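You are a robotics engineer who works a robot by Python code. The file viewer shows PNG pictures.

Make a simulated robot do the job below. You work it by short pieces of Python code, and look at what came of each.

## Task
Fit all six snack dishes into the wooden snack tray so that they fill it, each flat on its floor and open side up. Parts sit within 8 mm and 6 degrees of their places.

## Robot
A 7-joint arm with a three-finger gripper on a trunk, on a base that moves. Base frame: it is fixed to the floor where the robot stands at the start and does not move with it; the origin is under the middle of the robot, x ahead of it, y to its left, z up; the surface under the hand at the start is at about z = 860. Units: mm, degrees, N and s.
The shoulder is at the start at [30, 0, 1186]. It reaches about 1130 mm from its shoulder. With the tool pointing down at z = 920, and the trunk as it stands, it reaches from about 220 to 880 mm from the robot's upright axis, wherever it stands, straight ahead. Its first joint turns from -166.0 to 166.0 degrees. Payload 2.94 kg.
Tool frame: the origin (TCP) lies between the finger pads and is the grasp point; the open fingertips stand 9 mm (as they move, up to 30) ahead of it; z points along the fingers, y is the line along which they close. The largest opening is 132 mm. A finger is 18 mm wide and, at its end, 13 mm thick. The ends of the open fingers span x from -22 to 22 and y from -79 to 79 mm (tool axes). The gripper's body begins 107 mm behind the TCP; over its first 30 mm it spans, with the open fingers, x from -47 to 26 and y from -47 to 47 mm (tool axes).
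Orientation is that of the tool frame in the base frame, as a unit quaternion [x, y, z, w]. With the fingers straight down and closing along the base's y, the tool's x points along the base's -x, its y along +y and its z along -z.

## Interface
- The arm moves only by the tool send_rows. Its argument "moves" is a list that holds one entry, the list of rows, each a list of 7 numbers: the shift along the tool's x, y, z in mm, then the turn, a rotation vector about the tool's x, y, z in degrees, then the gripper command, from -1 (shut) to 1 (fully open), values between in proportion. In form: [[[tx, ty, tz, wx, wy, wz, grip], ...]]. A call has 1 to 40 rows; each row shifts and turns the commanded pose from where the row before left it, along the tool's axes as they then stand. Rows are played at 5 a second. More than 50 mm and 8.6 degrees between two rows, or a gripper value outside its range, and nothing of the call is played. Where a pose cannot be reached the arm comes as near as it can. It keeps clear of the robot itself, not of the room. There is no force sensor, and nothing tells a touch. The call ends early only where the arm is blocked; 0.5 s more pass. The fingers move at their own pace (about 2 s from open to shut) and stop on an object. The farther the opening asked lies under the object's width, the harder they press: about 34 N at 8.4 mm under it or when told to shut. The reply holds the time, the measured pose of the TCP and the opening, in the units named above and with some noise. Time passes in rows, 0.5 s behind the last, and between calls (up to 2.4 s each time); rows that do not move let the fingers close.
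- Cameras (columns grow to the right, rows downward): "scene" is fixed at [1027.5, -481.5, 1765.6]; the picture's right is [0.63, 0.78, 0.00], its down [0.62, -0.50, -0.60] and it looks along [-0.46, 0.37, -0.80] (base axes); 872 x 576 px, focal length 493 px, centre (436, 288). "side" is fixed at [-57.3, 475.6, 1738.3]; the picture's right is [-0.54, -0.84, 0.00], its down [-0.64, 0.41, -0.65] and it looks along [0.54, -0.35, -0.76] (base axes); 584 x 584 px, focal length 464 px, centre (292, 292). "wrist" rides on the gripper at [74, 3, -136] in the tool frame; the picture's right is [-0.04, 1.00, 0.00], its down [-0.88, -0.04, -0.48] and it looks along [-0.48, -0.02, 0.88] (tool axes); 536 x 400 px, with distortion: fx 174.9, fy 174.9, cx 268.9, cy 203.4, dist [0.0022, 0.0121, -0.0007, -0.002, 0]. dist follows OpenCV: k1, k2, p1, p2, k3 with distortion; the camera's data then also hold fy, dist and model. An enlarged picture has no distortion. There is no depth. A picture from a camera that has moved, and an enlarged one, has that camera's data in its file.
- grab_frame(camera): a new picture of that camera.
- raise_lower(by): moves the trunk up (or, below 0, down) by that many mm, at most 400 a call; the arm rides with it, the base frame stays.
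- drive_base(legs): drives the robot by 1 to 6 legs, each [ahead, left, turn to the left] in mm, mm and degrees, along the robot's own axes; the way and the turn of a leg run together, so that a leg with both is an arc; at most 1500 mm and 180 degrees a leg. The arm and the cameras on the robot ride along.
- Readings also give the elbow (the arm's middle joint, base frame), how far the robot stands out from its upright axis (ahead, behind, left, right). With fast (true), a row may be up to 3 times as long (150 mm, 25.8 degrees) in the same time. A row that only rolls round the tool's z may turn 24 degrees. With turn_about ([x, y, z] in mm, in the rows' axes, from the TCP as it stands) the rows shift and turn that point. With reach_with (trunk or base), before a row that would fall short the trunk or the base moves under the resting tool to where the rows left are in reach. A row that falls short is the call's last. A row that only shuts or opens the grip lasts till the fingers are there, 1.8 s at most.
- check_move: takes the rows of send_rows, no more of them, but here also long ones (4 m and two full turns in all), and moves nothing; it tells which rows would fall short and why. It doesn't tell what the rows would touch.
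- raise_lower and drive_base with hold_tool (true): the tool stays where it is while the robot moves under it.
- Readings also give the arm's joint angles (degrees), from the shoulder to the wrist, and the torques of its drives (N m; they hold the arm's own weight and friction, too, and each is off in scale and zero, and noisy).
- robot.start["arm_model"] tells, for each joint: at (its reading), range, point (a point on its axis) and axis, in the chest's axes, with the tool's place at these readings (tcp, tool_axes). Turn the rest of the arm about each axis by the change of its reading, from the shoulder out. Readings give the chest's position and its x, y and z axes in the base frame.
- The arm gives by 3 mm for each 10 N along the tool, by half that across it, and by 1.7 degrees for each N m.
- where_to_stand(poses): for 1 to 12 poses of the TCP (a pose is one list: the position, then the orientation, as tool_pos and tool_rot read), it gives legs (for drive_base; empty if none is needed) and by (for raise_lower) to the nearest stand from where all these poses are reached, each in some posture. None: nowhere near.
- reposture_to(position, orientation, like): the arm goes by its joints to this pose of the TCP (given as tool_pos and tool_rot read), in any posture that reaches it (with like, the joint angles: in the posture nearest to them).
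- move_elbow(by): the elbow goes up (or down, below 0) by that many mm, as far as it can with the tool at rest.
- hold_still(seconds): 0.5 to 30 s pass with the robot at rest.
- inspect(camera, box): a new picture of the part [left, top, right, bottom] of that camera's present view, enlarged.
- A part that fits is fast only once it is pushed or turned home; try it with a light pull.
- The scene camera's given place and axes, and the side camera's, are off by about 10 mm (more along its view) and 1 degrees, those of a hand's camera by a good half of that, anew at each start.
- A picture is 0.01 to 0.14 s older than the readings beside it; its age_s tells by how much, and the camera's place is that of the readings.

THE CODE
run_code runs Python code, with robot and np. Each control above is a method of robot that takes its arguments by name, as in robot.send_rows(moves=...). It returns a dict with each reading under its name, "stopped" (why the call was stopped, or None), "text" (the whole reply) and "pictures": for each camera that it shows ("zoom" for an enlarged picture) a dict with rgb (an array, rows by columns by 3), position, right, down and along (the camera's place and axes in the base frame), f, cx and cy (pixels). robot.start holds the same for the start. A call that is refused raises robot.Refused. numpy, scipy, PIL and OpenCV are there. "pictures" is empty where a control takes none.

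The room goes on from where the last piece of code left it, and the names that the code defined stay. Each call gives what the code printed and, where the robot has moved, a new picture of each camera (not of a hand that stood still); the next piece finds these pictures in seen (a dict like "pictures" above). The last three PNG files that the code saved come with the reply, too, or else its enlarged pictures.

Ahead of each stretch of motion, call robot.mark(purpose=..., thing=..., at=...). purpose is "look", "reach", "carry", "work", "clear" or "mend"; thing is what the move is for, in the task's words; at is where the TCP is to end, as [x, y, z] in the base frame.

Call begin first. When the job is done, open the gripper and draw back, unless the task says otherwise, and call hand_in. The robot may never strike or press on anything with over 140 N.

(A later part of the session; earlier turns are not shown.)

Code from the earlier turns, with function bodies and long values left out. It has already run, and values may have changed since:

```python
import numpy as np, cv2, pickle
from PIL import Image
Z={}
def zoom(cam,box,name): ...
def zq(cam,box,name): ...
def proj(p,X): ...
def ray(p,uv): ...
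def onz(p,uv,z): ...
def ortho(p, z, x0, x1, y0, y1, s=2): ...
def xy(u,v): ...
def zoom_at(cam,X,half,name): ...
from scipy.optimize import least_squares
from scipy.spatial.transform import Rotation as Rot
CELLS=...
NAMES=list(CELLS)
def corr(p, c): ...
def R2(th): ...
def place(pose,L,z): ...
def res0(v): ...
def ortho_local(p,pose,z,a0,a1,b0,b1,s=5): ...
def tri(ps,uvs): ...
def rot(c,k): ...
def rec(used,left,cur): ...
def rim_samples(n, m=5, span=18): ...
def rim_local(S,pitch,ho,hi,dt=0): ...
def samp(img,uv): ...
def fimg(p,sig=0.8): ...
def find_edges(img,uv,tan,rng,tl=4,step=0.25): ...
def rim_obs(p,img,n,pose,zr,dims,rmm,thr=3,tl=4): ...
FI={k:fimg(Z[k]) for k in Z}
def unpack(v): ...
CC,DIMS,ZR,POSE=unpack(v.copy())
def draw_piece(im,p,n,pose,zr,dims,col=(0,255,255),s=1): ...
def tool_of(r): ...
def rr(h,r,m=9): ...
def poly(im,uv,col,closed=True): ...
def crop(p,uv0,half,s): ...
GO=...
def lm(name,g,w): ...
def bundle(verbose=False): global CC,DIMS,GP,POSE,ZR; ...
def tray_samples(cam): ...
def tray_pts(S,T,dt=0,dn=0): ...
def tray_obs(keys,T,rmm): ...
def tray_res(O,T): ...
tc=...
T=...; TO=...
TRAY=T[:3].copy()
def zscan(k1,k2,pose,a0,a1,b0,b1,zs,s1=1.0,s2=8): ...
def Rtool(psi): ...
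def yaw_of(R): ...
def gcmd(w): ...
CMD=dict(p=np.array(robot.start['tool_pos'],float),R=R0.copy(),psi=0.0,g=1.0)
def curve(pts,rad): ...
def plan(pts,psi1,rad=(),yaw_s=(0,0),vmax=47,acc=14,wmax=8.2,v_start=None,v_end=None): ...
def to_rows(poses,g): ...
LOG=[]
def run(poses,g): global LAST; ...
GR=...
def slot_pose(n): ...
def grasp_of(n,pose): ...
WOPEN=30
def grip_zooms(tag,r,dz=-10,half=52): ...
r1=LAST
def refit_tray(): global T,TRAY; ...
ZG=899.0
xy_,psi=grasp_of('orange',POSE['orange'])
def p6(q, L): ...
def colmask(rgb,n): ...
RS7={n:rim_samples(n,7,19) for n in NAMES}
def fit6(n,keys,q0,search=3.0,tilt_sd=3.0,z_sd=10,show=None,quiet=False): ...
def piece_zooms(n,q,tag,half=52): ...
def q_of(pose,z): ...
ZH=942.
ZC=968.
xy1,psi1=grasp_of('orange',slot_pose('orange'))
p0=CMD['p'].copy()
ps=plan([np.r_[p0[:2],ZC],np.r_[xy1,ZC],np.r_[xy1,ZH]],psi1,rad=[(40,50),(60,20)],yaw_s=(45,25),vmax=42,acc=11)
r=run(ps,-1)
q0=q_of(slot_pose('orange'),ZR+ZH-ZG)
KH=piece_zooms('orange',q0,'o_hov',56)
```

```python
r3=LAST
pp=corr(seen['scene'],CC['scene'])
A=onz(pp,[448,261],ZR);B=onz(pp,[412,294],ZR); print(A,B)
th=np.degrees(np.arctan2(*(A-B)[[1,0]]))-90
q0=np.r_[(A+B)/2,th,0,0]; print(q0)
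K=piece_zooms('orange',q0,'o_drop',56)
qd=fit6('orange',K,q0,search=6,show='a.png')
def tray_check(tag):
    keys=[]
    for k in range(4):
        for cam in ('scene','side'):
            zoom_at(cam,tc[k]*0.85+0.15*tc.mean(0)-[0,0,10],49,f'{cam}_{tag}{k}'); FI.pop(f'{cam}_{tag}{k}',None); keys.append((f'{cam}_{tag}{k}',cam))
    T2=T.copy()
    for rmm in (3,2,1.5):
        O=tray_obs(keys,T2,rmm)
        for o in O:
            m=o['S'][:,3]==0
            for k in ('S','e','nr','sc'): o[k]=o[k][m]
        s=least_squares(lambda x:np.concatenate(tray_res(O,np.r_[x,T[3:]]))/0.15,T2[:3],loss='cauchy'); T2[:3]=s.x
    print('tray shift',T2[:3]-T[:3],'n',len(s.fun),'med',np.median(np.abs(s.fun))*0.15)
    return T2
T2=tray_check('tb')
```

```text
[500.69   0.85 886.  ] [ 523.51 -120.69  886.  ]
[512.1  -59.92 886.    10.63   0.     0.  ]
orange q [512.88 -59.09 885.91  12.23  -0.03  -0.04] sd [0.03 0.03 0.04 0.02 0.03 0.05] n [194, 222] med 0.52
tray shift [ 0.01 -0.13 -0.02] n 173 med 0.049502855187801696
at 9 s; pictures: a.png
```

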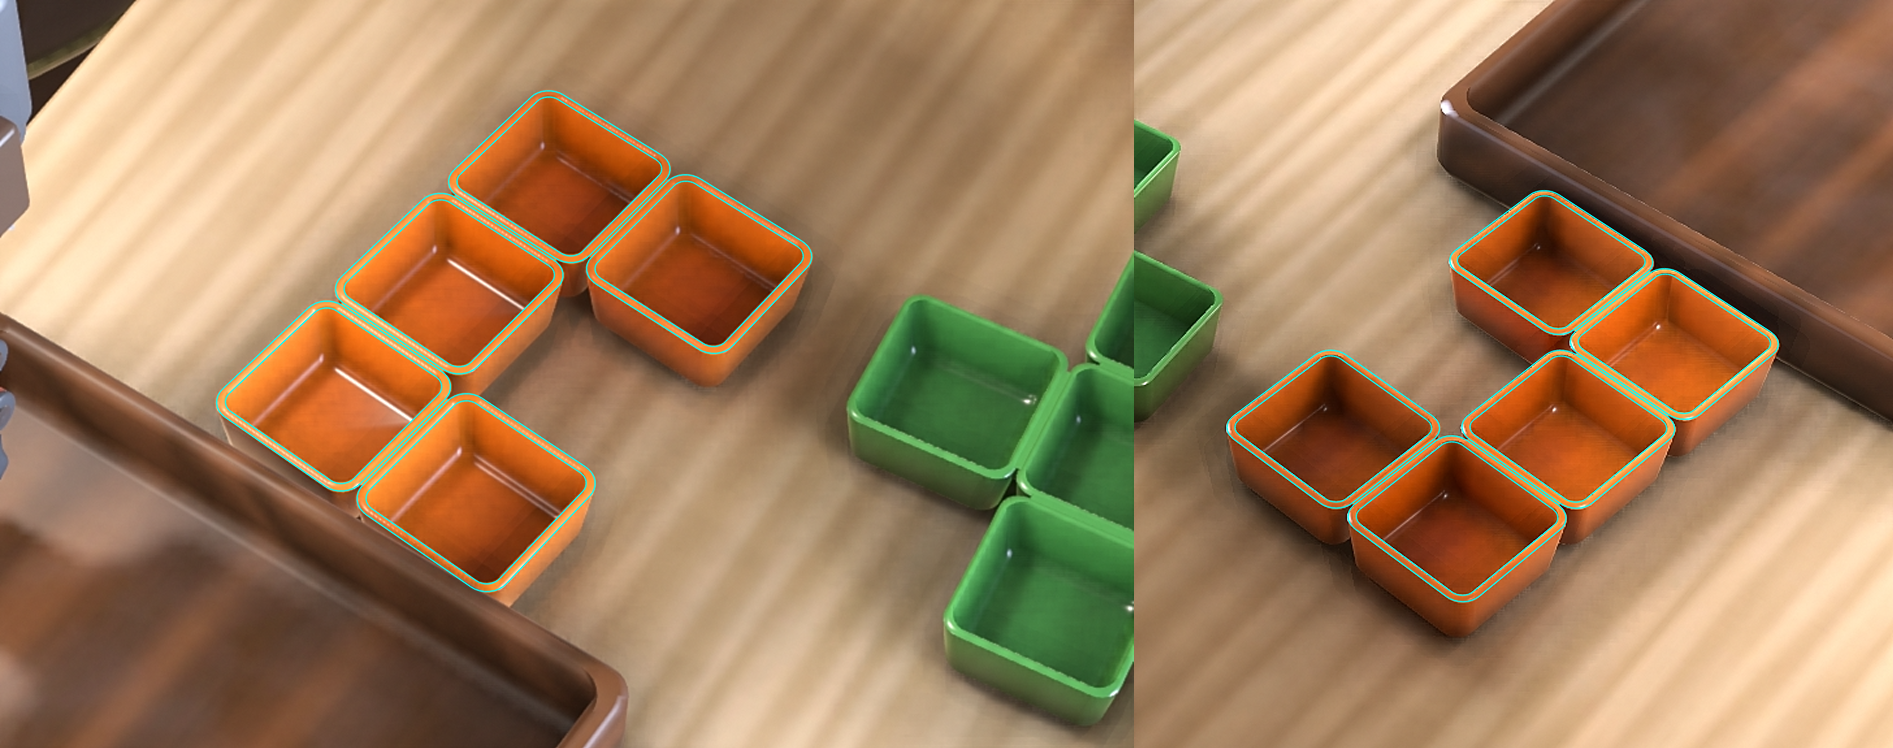

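```python
r2=LOG[1][1]; tp,tR=tool_of(r2)
def on_tool_plane(p,uv,ax,val,tp,tR):
    d=tR.T@ray(p,uv); o=tR.T@(p['position']-tp); return o+d*(val-o[ax])/d[ax]
ps_=corr(Z['side_g2'],CC['side']); pc_=corr(Z['scene_g2'],CC['scene'])
for nm,p,x,pts in (('d+',ps_,23.2,[(634,625),(628,708),(622,790)]),('s+',ps_,10.16,[(677,475),(666,561)]),('s-',pc_,-10.16,[(795,511),(791,596),(787,678)]),('d-',pc_,-23.2,[(936,407),(929,495)])):
    print(nm,[on_tool_plane(p,np.array(uv)/2,0,x,tp,tR) for uv in pts])
print('screws',[on_tool_plane(ps_,np.array(uv)/2,1,46.37,tp,tR) for uv in ((409,243),(573,318),(401,396),(560,469))])
print('screws',[on_tool_plane(pc_,np.array(uv)/2,1,-46.37,tp,tR) for uv in ((621,165),(789,228),(618,318),(781,379))])
ims=[]
for key,uv in (('scene_g2',(400,310)),('side_g2',(275,360))):
    ims.append(crop(Z[key],uv,90,5)[0])
Image.fromarray(np.hstack(ims)).save('a.png')
ims=[]
for cam,n,c in (('scene','orange',(1,-1)),('side','orange',(1,1)),('side','white',(0,1)),('side','yellow',(0,0))):
    p=corr(Z[cam+'_'+n],CC[cam]); s=3.5
    im,o=crop(p,proj(p,place(POSE[n],np.array(c)*DIMS[0],ZR-15)),120,s)
    for h,r_,dz,col in ((26.5,6,-25.6,(0,0,255)),(24.0,4,-23,(0,255,255))):
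        poly(im,(proj(p,place(POSE[n],rr(h,r_)+np.array(c)*DIMS[0],ZR+dz))-o)*s,col)
    ims.append(im)
Image.fromarray(np.vstack([np.hstack(ims[:2]),np.hstack(ims[2:])])).save('b.png')
p=zq('wrist',[200,150,334,250],'wr_closed'); Image.fromarray(p['rgb']).save('c.png')
```

```text
d+ [array([ 23.2 ,  21.56, -55.24]), array([ 23.2 ,  20.3 , -28.48]), array([23.2 , 19.04, -0.98])]
s+ [array([ 10.16, -18.97, -53.55]), array([ 10.16, -18.26, -27.99])]
s- [array([-10.16, -20.27, -53.86]), array([-10.16, -19.84, -27.54]), array([-10.16, -19.49,  -1.22])]
d- [array([-23.2 ,  18.79, -53.18]), array([-23.2 ,  19.12, -26.22])]
screws [array([ -17.53,   46.37, -159.83]), array([  16.67,   46.37, -159.71]), array([ -17.61,   46.37, -119.33]), array([  16.65,   46.37, -119.65])]
screws [array([  17.04,  -46.37, -160.42]), array([ -17.  ,  -46.37, -160.09]), array([  17.13,  -46.37, -120.3 ]), array([ -16.97,  -46.37, -120.34])]
at 9 s; pictures: a.png, b.png, c.png
```

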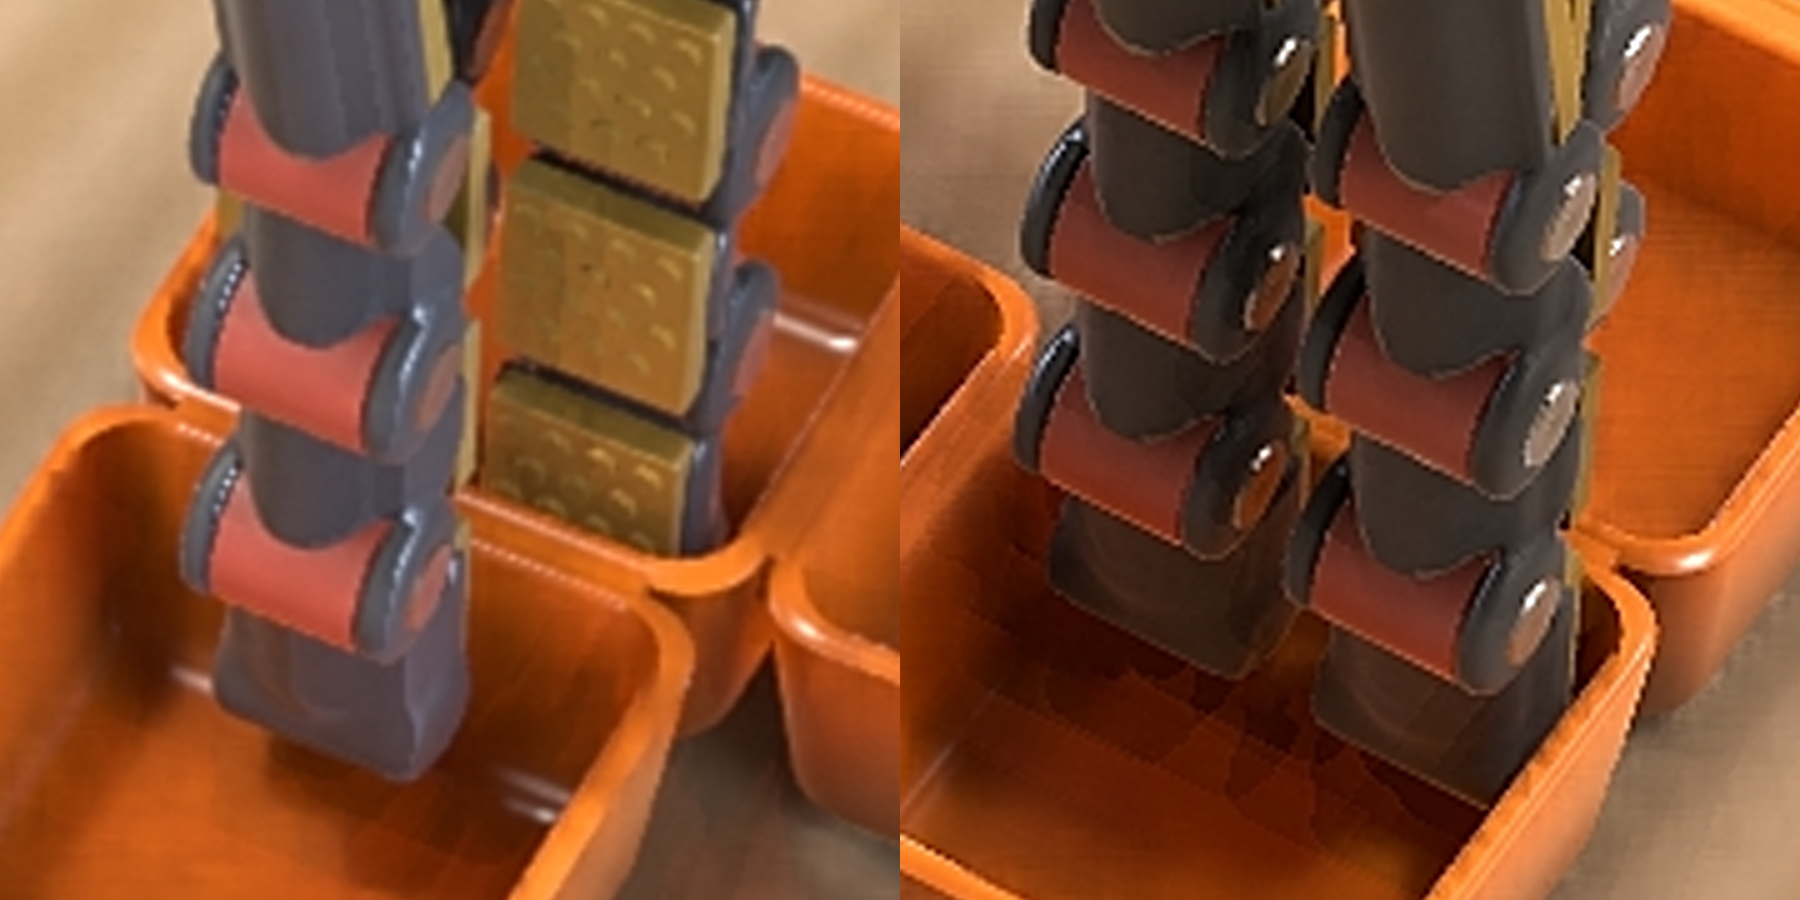

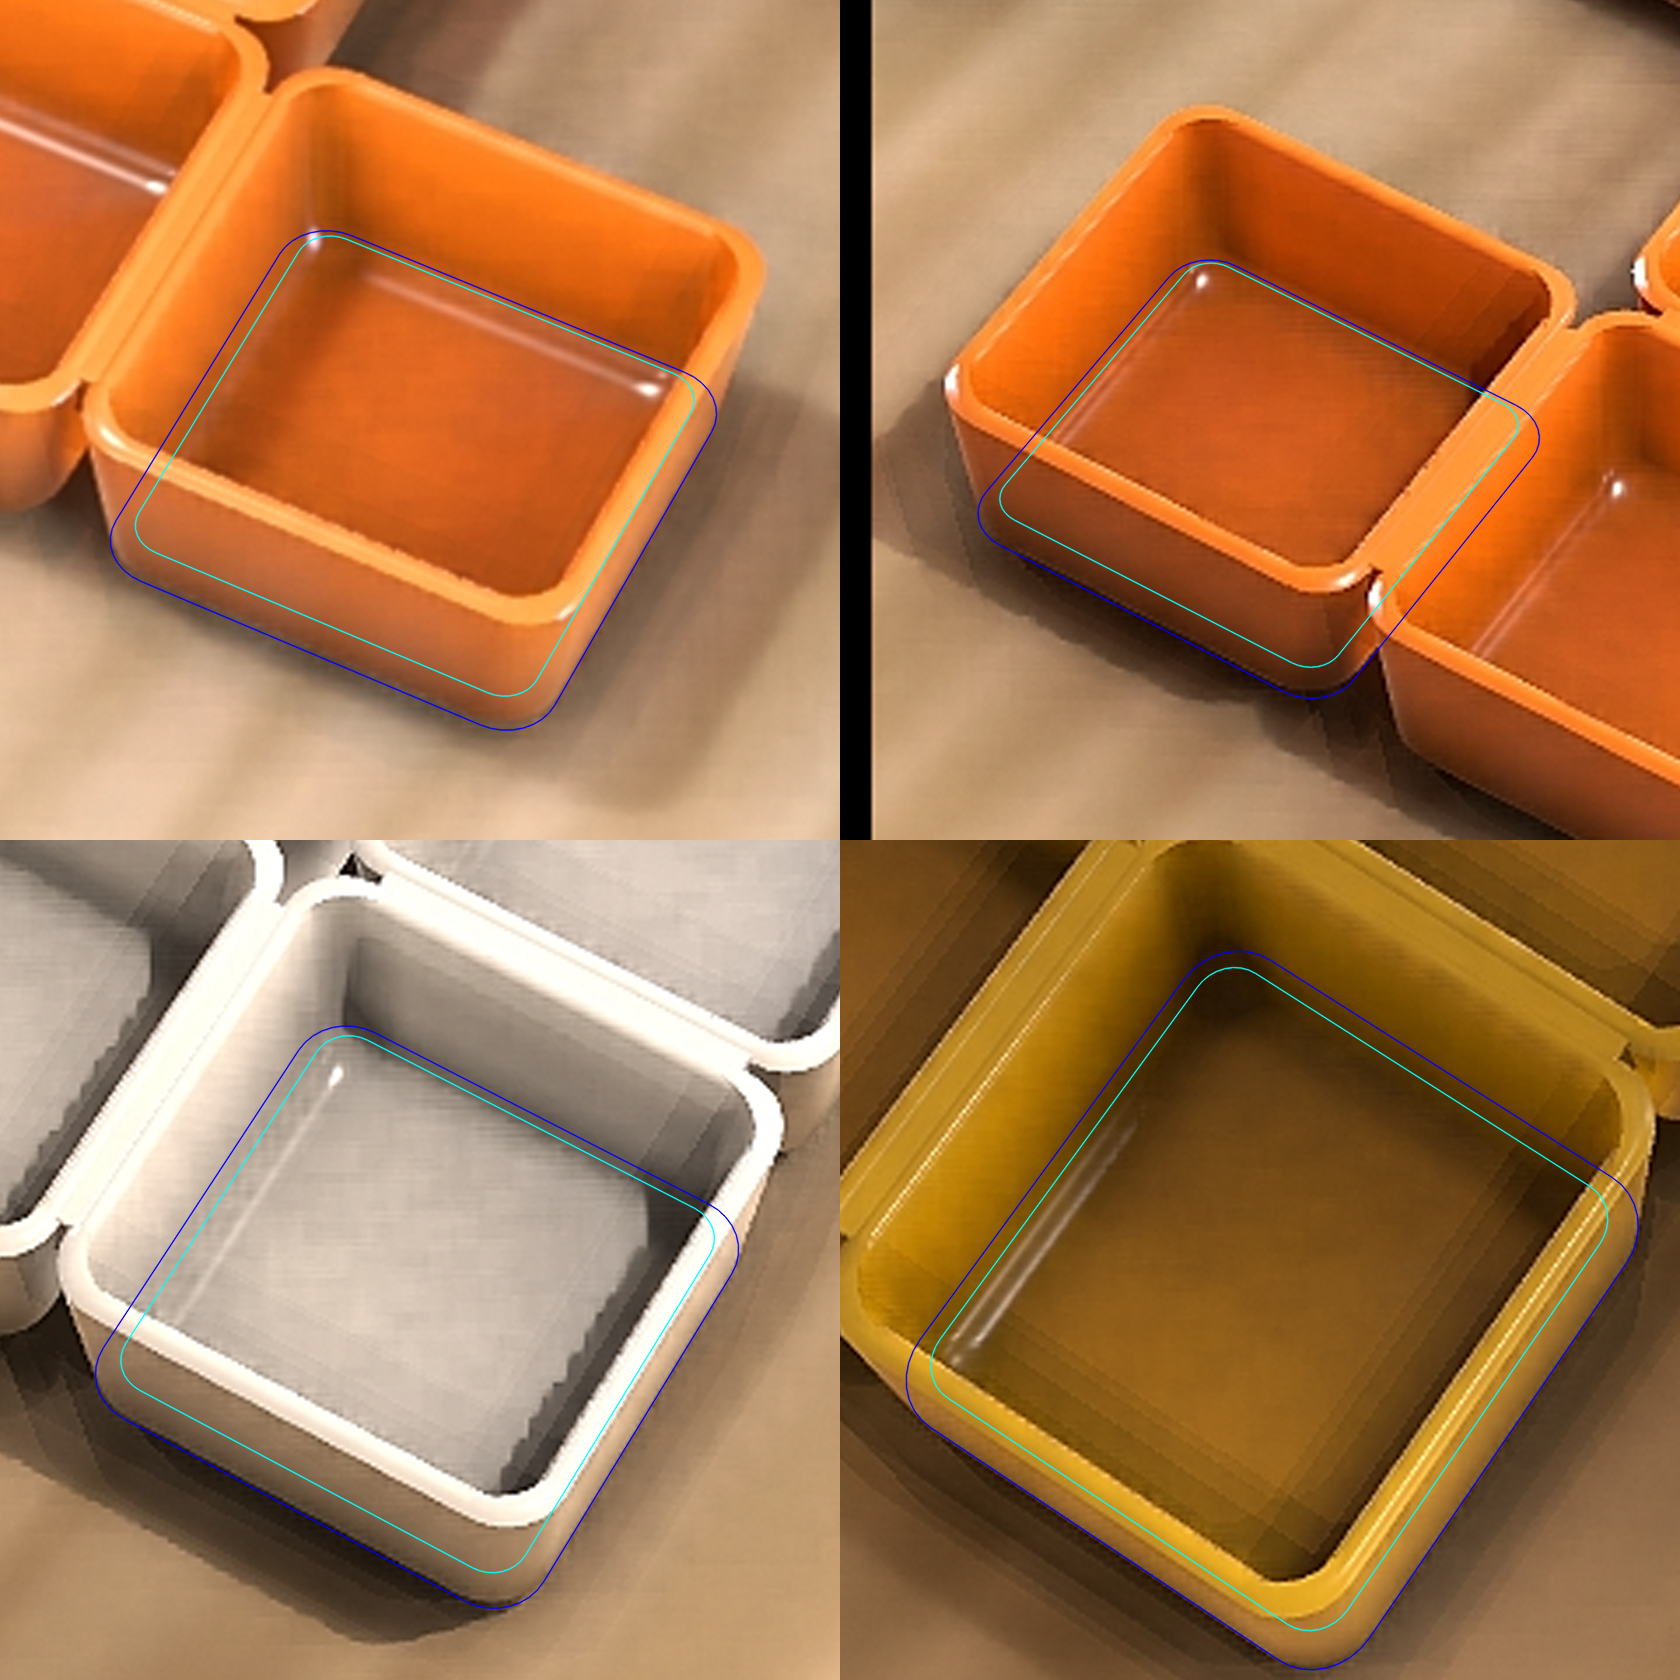

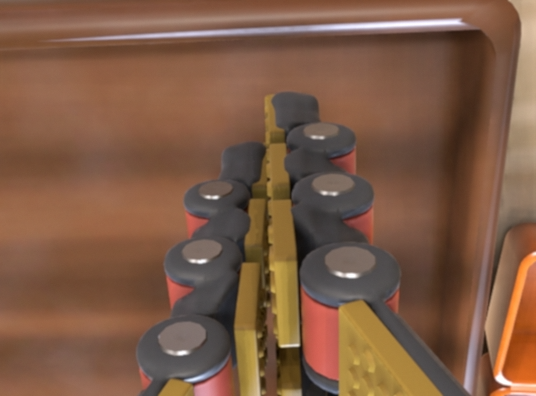

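```python
CMD['p']=CMD['p']+[-0.2,0.4,-0.9]; CMD['psi']+=0.15; CMD['R']=Rtool(CMD['psi'])
CUR={n:POSE[n].copy() for n in NAMES}; CUR['orange']=qd[[0,1,3]].copy()
GR['orange']=((0,0),0)
xy_,psi=grasp_of('orange',CUR['orange']); ZG=897.5
robot.mark(purpose='mend',thing='orange snack dish',at=[float(xy_[0]),float(xy_[1]),ZG])
p0=CMD['p'].copy()
ps=plan([np.r_[xy_,950],np.r_[xy_,ZG]],psi,rad=[(60,25)],yaw_s=(0,35),vmax=36,acc=10,v_end=(28,12))
print(len(ps))
r=run(ps+[ps[-1]],[gcmd(90)]*len(ps)+[-1])
rg=r
q0=q_of(CUR['orange'],ZR); print(q0)
qg=fit6('orange',piece_zooms('orange',q0,'o_gr2'),q0,search=1.5,show='a.png')
```

```text
12
13 rows; t 13.6 stopped None pos [514.5 -57.  899.5] err [1.62 2.09 2.  ] roterr [-0.15  0.33 -0.17] w 70.3
  joints [6.7, 13.4, 37.6, 100.8, -0.4, 28.3, -18.4] tq [-0.83, -24.64, -20.17, -6.55, -0.57, -0.31, 0.43] base [1.4, 1.5, 0.3] chest [5.0, 0.1, 1184.0]
[512.88 -59.09 886.    12.23   0.     0.  ]
orange q [512.35 -56.87 885.86  11.88  -0.04  -0.08] sd [0.03 0.04 0.04 0.03 0.04 0.06] n [123, 144] med 0.48
at 14 s; pictures: scene, wrist, side, a.png
```

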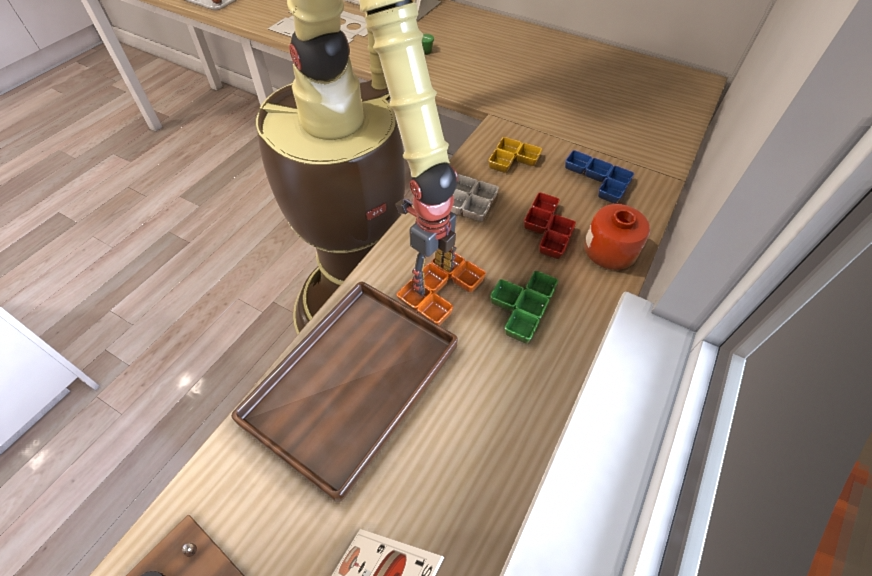

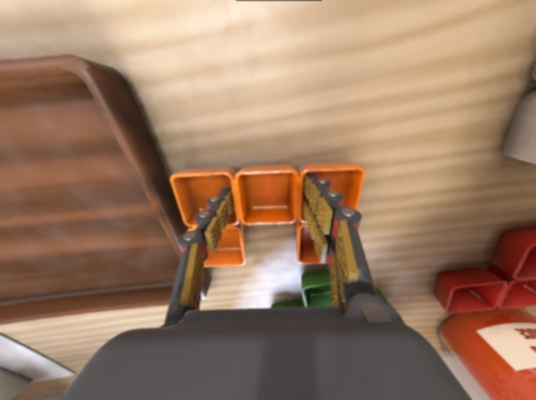

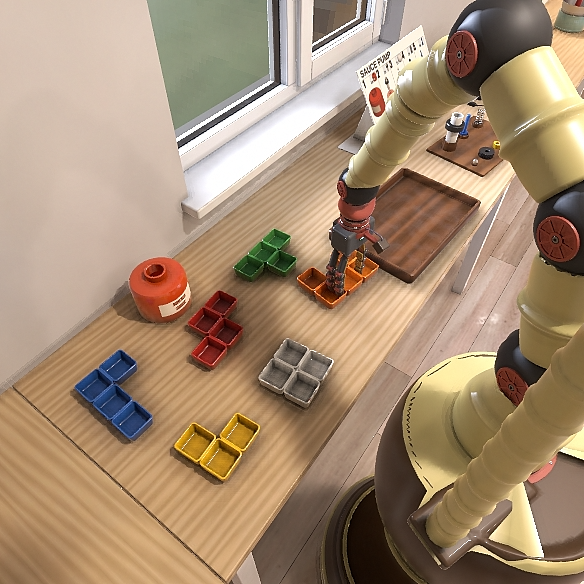

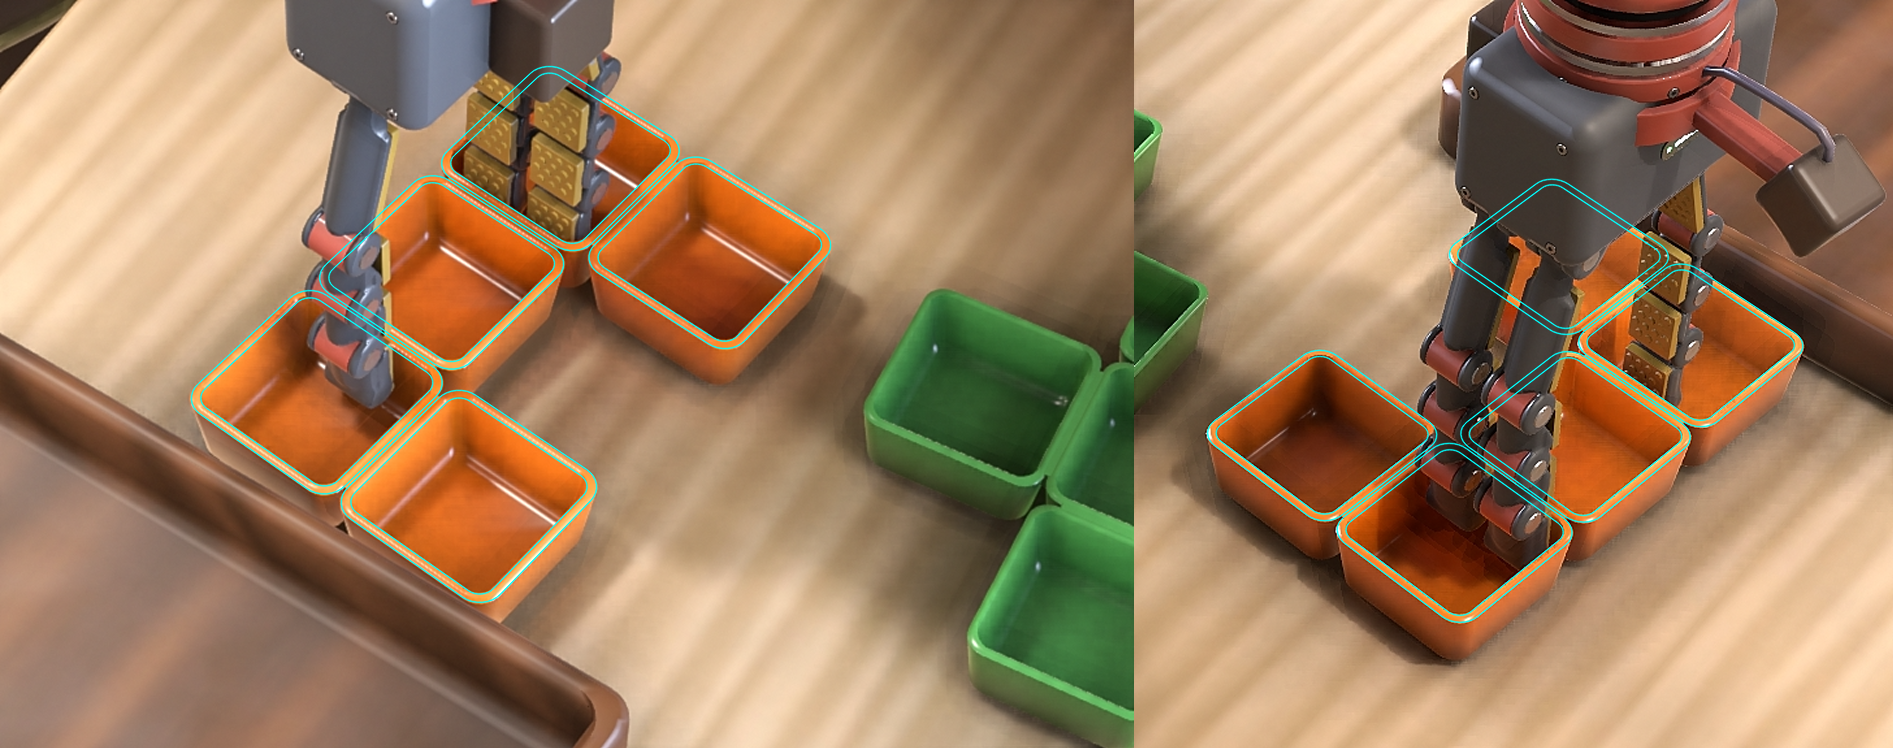

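```python
def in_hand(q,r):
    tp,tR=tool_of(r)
    R=Rot.from_rotvec(np.radians([q[4],q[5],0])).as_matrix()@Rot.from_euler('z',q[3],degrees=True).as_matrix()
    return tR.T@(q[:3]-tp),tR.T@R
def from_hand(h,tp,tR):
    R=tR@h[1]; z=R[:,2]; ax=np.cross([0,0,1],z); rv=ax/max(np.linalg.norm(ax),1e-9)*np.arccos(np.clip(z[2],-1,1))
    Rz=Rot.from_rotvec(-rv).as_matrix()@R
    return np.r_[tp+tR@h[0],np.degrees(np.arctan2(Rz[1,0],Rz[0,0])),np.degrees(rv[:2])]
def show_hand(h,h0=None):
    print('  in hand',h[0],'' if h0 is None else ('slip',h[0]-h0[0],'turn',np.degrees(Rot.from_matrix(h[1]@h0[1].T).as_rotvec())))
H0=in_hand(qg,rg); show_hand(H0)
robot.mark(purpose='carry',thing='orange snack dish',at=[float(xy1[0]),float(xy1[1]),905.])
ps=plan([CMD['p']+[0,0,16]],CMD['psi'],vmax=8,acc=6)
r=run(ps,-1)
q0=from_hand(H0,*tool_of(r)); print(q0)
ql=fit6('orange',piece_zooms('orange',q0,'o_l1'),q0,search=3,show='a.png'); H1=in_hand(ql,r); show_hand(H1,H0)
```

```text
in hand [ 1.99  0.59 13.65] 
4 rows; t 15.7 stopped None pos [513.8 -58.4 913.8] err [0.92 0.69 0.3 ] roterr [ 0.23  0.02 -0.17] w 70.3
  joints [7.1, 11.8, 36.8, 101.5, 0.4, 29.8, -19.5] tq [0.04, -25.79, -21.73, -6.77, -0.05, -0.1, 0.05] base [1.4, 1.5, 0.3] chest [5.4, 0.1, 1183.9]
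[511.72 -58.18 900.15  11.88   0.34  -0.38]
orange q [512.47 -57.49 901.94  11.94   0.31  -0.21] sd [0.03 0.04 0.05 0.03 0.04 0.07] n [107, 138] med 0.53
  in hand [ 1.12  1.12 11.86] ('slip', array([-0.87,  0.52, -1.79]), 'turn', array([-0.  ,  0.17, -0.06]))
at 16 s; pictures: scene, wrist, side, a.png
```

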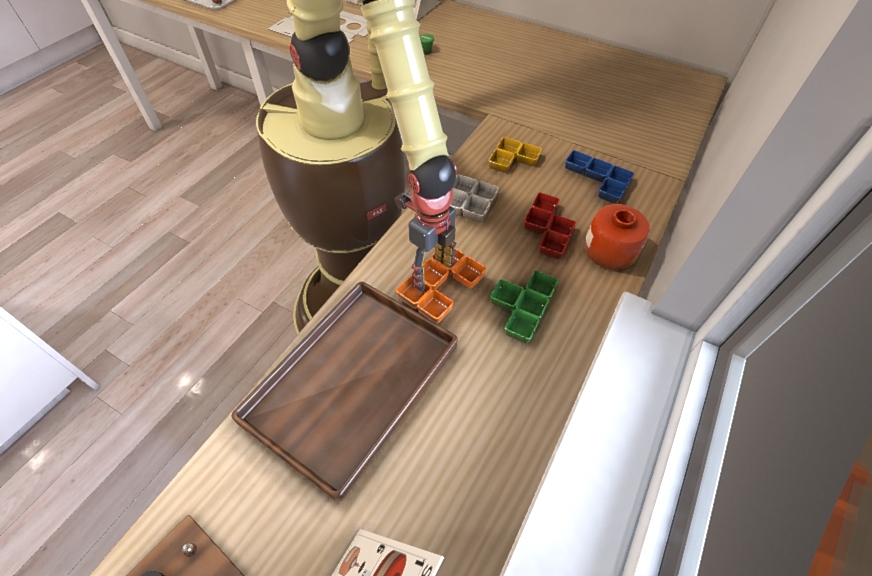

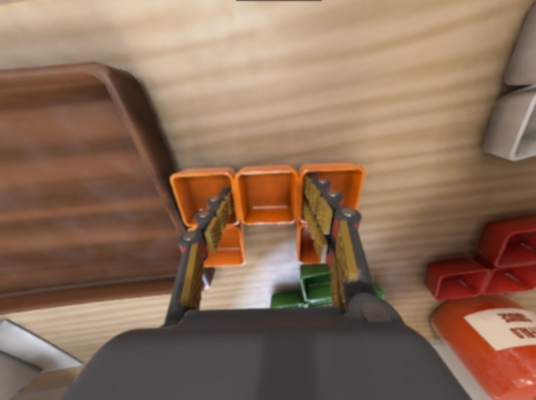

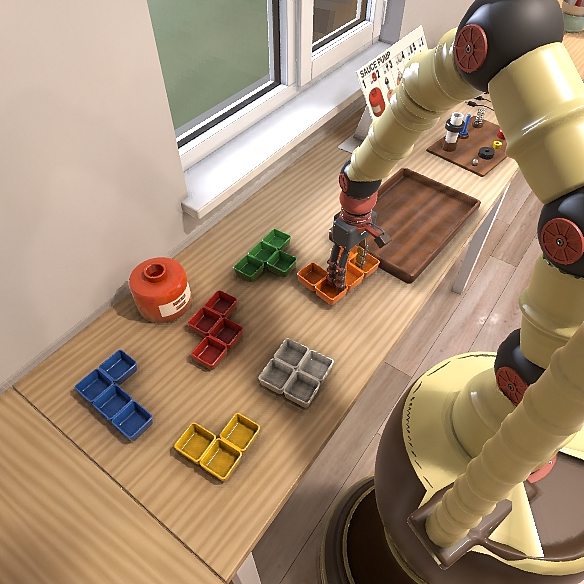

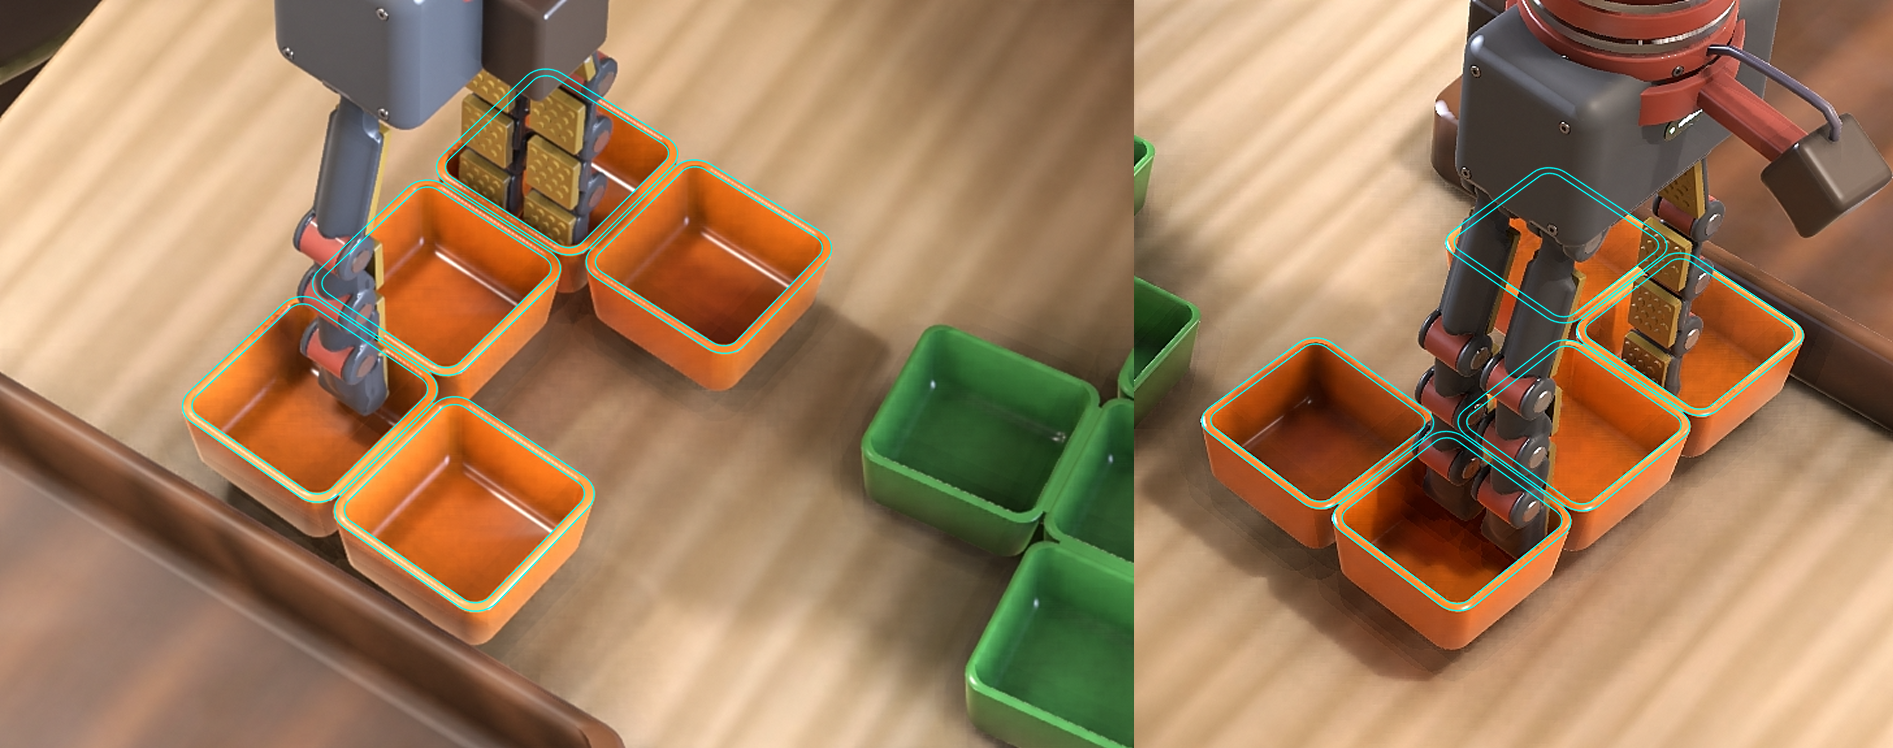

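```python
def goal_for(q,target,zrim):
    # commanded TCP pose that takes the held dish from measured q to target (x,y,yaw) with its rim at zrim
    dpsi=(target[2]-q[3]+180)%360-180
    return np.r_[target[:2]+R2(dpsi)@(CMD['p'][:2]-q[:2]),CMD['p'][2]+zrim-q[2]],CMD['psi']+dpsi
ZRT=893.55; ZRH=ZRT+33
tg=slot_pose('orange'); g1,psi1=goal_for(ql,tg,ZRH)
robot.mark(purpose='carry',thing='orange snack dish',at=[float(g1[0]),float(g1[1]),float(g1[2]-33)])
p0=CMD['p'].copy(); zc=g1[2]+24
ps=plan([np.r_[p0[:2],zc],np.r_[g1[:2],zc],g1],psi1,rad=[(22,45),(55,20)],yaw_s=(40,25),vmax=36,acc=9)
r=run(ps,-1)
q0=q_of(tg,ZRH); print(q0)
qh=fit6('orange',piece_zooms('orange',q0,'o_hov',56),q0,search=3,show='a.png'); show_hand(in_hand(qh,r),H1)
print('off in tray axes',R2(-TRAY[2])@(qh[:2]-tg[:2]),qh[3]-tg[2])
```

```text
13 rows; t 19.3 stopped None pos [ 495.8 -274.9  937.7] err [ 1.85 -0.23 -0.41] roterr [-0.15  0.21 -0.43] w 70.3
  joints [30.5, 15.7, 33.3, 94.6, -0.3, 36.1, -47.2] tq [-0.15, -28.59, -22.92, -8.08, -0.02, -0.01, 0.02] base [1.4, 1.5, 0.3] chest [5.1, -0.6, 1186.4]
[ 493.4  -273.12  926.55   17.04    0.      0.  ]
orange q [ 493.79 -274.58  926.25   16.65   -0.09   -0.01] sd [0.06 0.06 0.07 0.05 0.05 0.08] n [38, 110] med 0.45
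  in hand [ 1.78  0.91 11.46] ('slip', array([ 0.66, -0.21, -0.4 ]), 'turn', array([0.04, 0.03, 0.14]))
off in tray axes [-0.05 -1.51] -0.39686643836162716
at 19 s; pictures: scene, wrist, side, a.png
```

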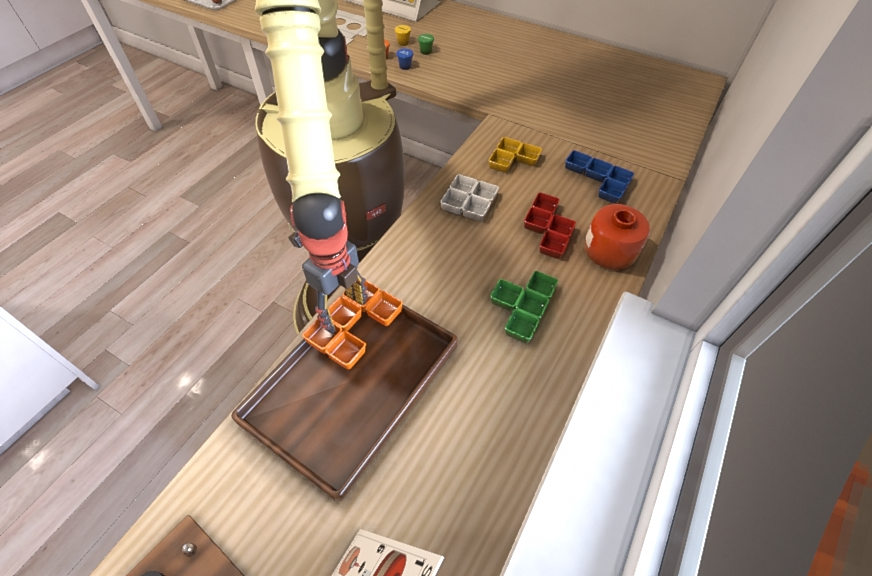

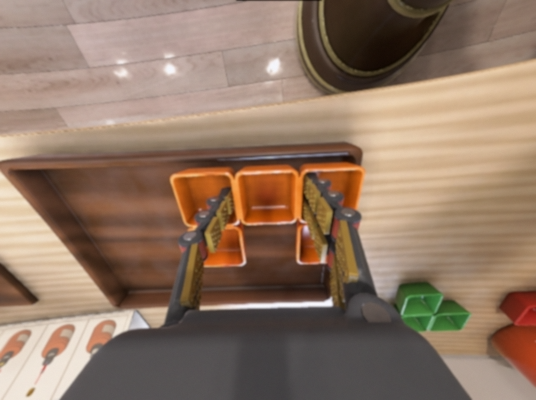

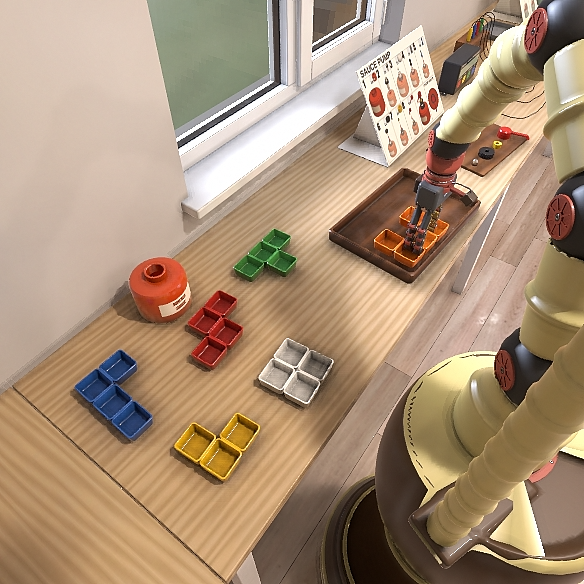

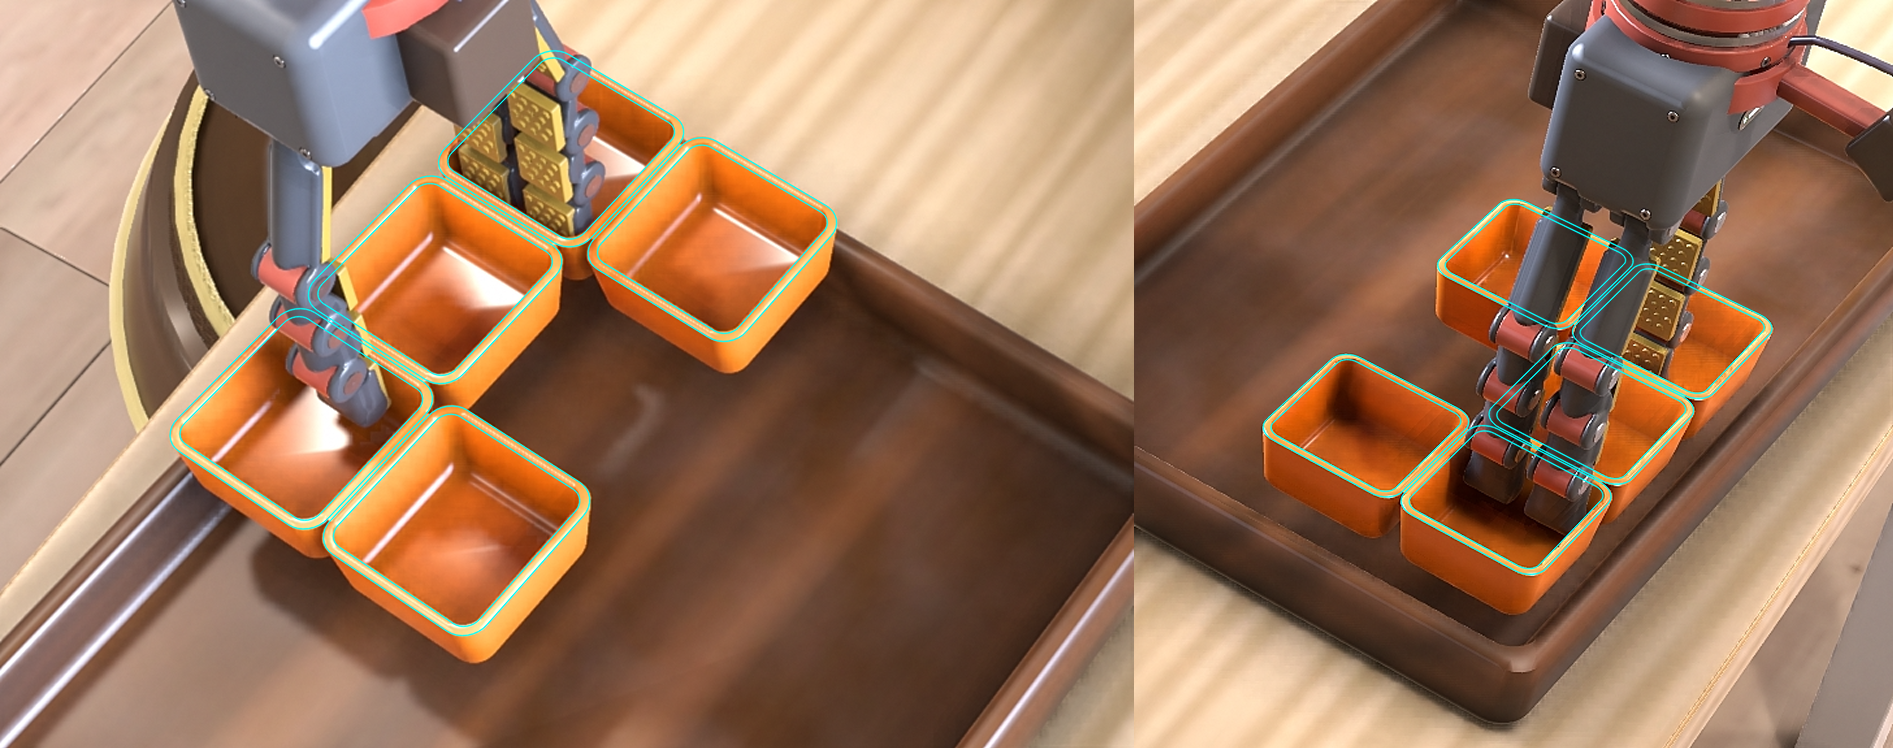

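```python
_cm=colmask
def colmask(rgb,n):
    if n=='orange':
        hsv=cv2.cvtColor(rgb,cv2.COLOR_RGB2HSV).astype(float); h,s,v=hsv[...,0]*2,hsv[...,1]/255,hsv[...,2]/255
        return (h>15)&(h<45)&(s>0.45)&(v>0.8)
    return _cm(rgb,n)
qh=fit6('orange',[('scene_o_hov','scene'),('side_o_hov','side')],qh,search=0)
def lower(n,qh,tg,tag,extra=0.3):
    g,psi=goal_for(qh,tg,ZRT-extra)
    robot.mark(purpose='carry',thing=n+' snack dish',at=[float(x) for x in g])
    ps=plan([g+[0,0,24],g],psi,rad=[(5,4)],yaw_s=(0,22),vmax=9,acc=6,v_end=(6,5))
    r=run(ps,-1)
    q=fit6(n,piece_zooms(n,q_of(tg,ZRT),tag,56),q_of(tg,ZRT),search=2.25,show='a.png')
    s=slot_pose(n)
    print('off in tray axes',R2(-TRAY[2])@(q[:2]-s[:2]),(q[3]-s[2]+180)%360-180,'z',q[2]-ZRT)
    return q
qp=lower('orange',qh,tg,'o_pl')
```

```text
orange q [ 493.77 -274.47  926.33   16.7    -0.06   -0.06] sd [0.04 0.04 0.05 0.03 0.04 0.06] n [135, 141] med 0.61
6 rows; t 20.6 stopped None pos [ 495.8 -275.   906.7] err [ 2.22 -1.68  1.67] roterr [ 0.02 -0.11 -0.31] w 70.3
  joints [30.7, 18.1, 34.8, 93.9, 0.2, 32.9, -48.2] tq [-0.4, -27.62, -21.75, -6.96, 0.05, -0.09, -0.14] base [1.4, 1.5, 0.3] chest [5.2, -0.6, 1186.5]
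orange q [ 492.24 -273.56  894.67   17.04    0.27   -0.29] sd [0.03 0.04 0.05 0.03 0.04 0.06] n [147, 154] med 0.58
off in tray axes [-1.23 -0.08] -0.007230378168998186 z 1.1188803300286736
at 21 s; pictures: scene, wrist, side, a.png
```

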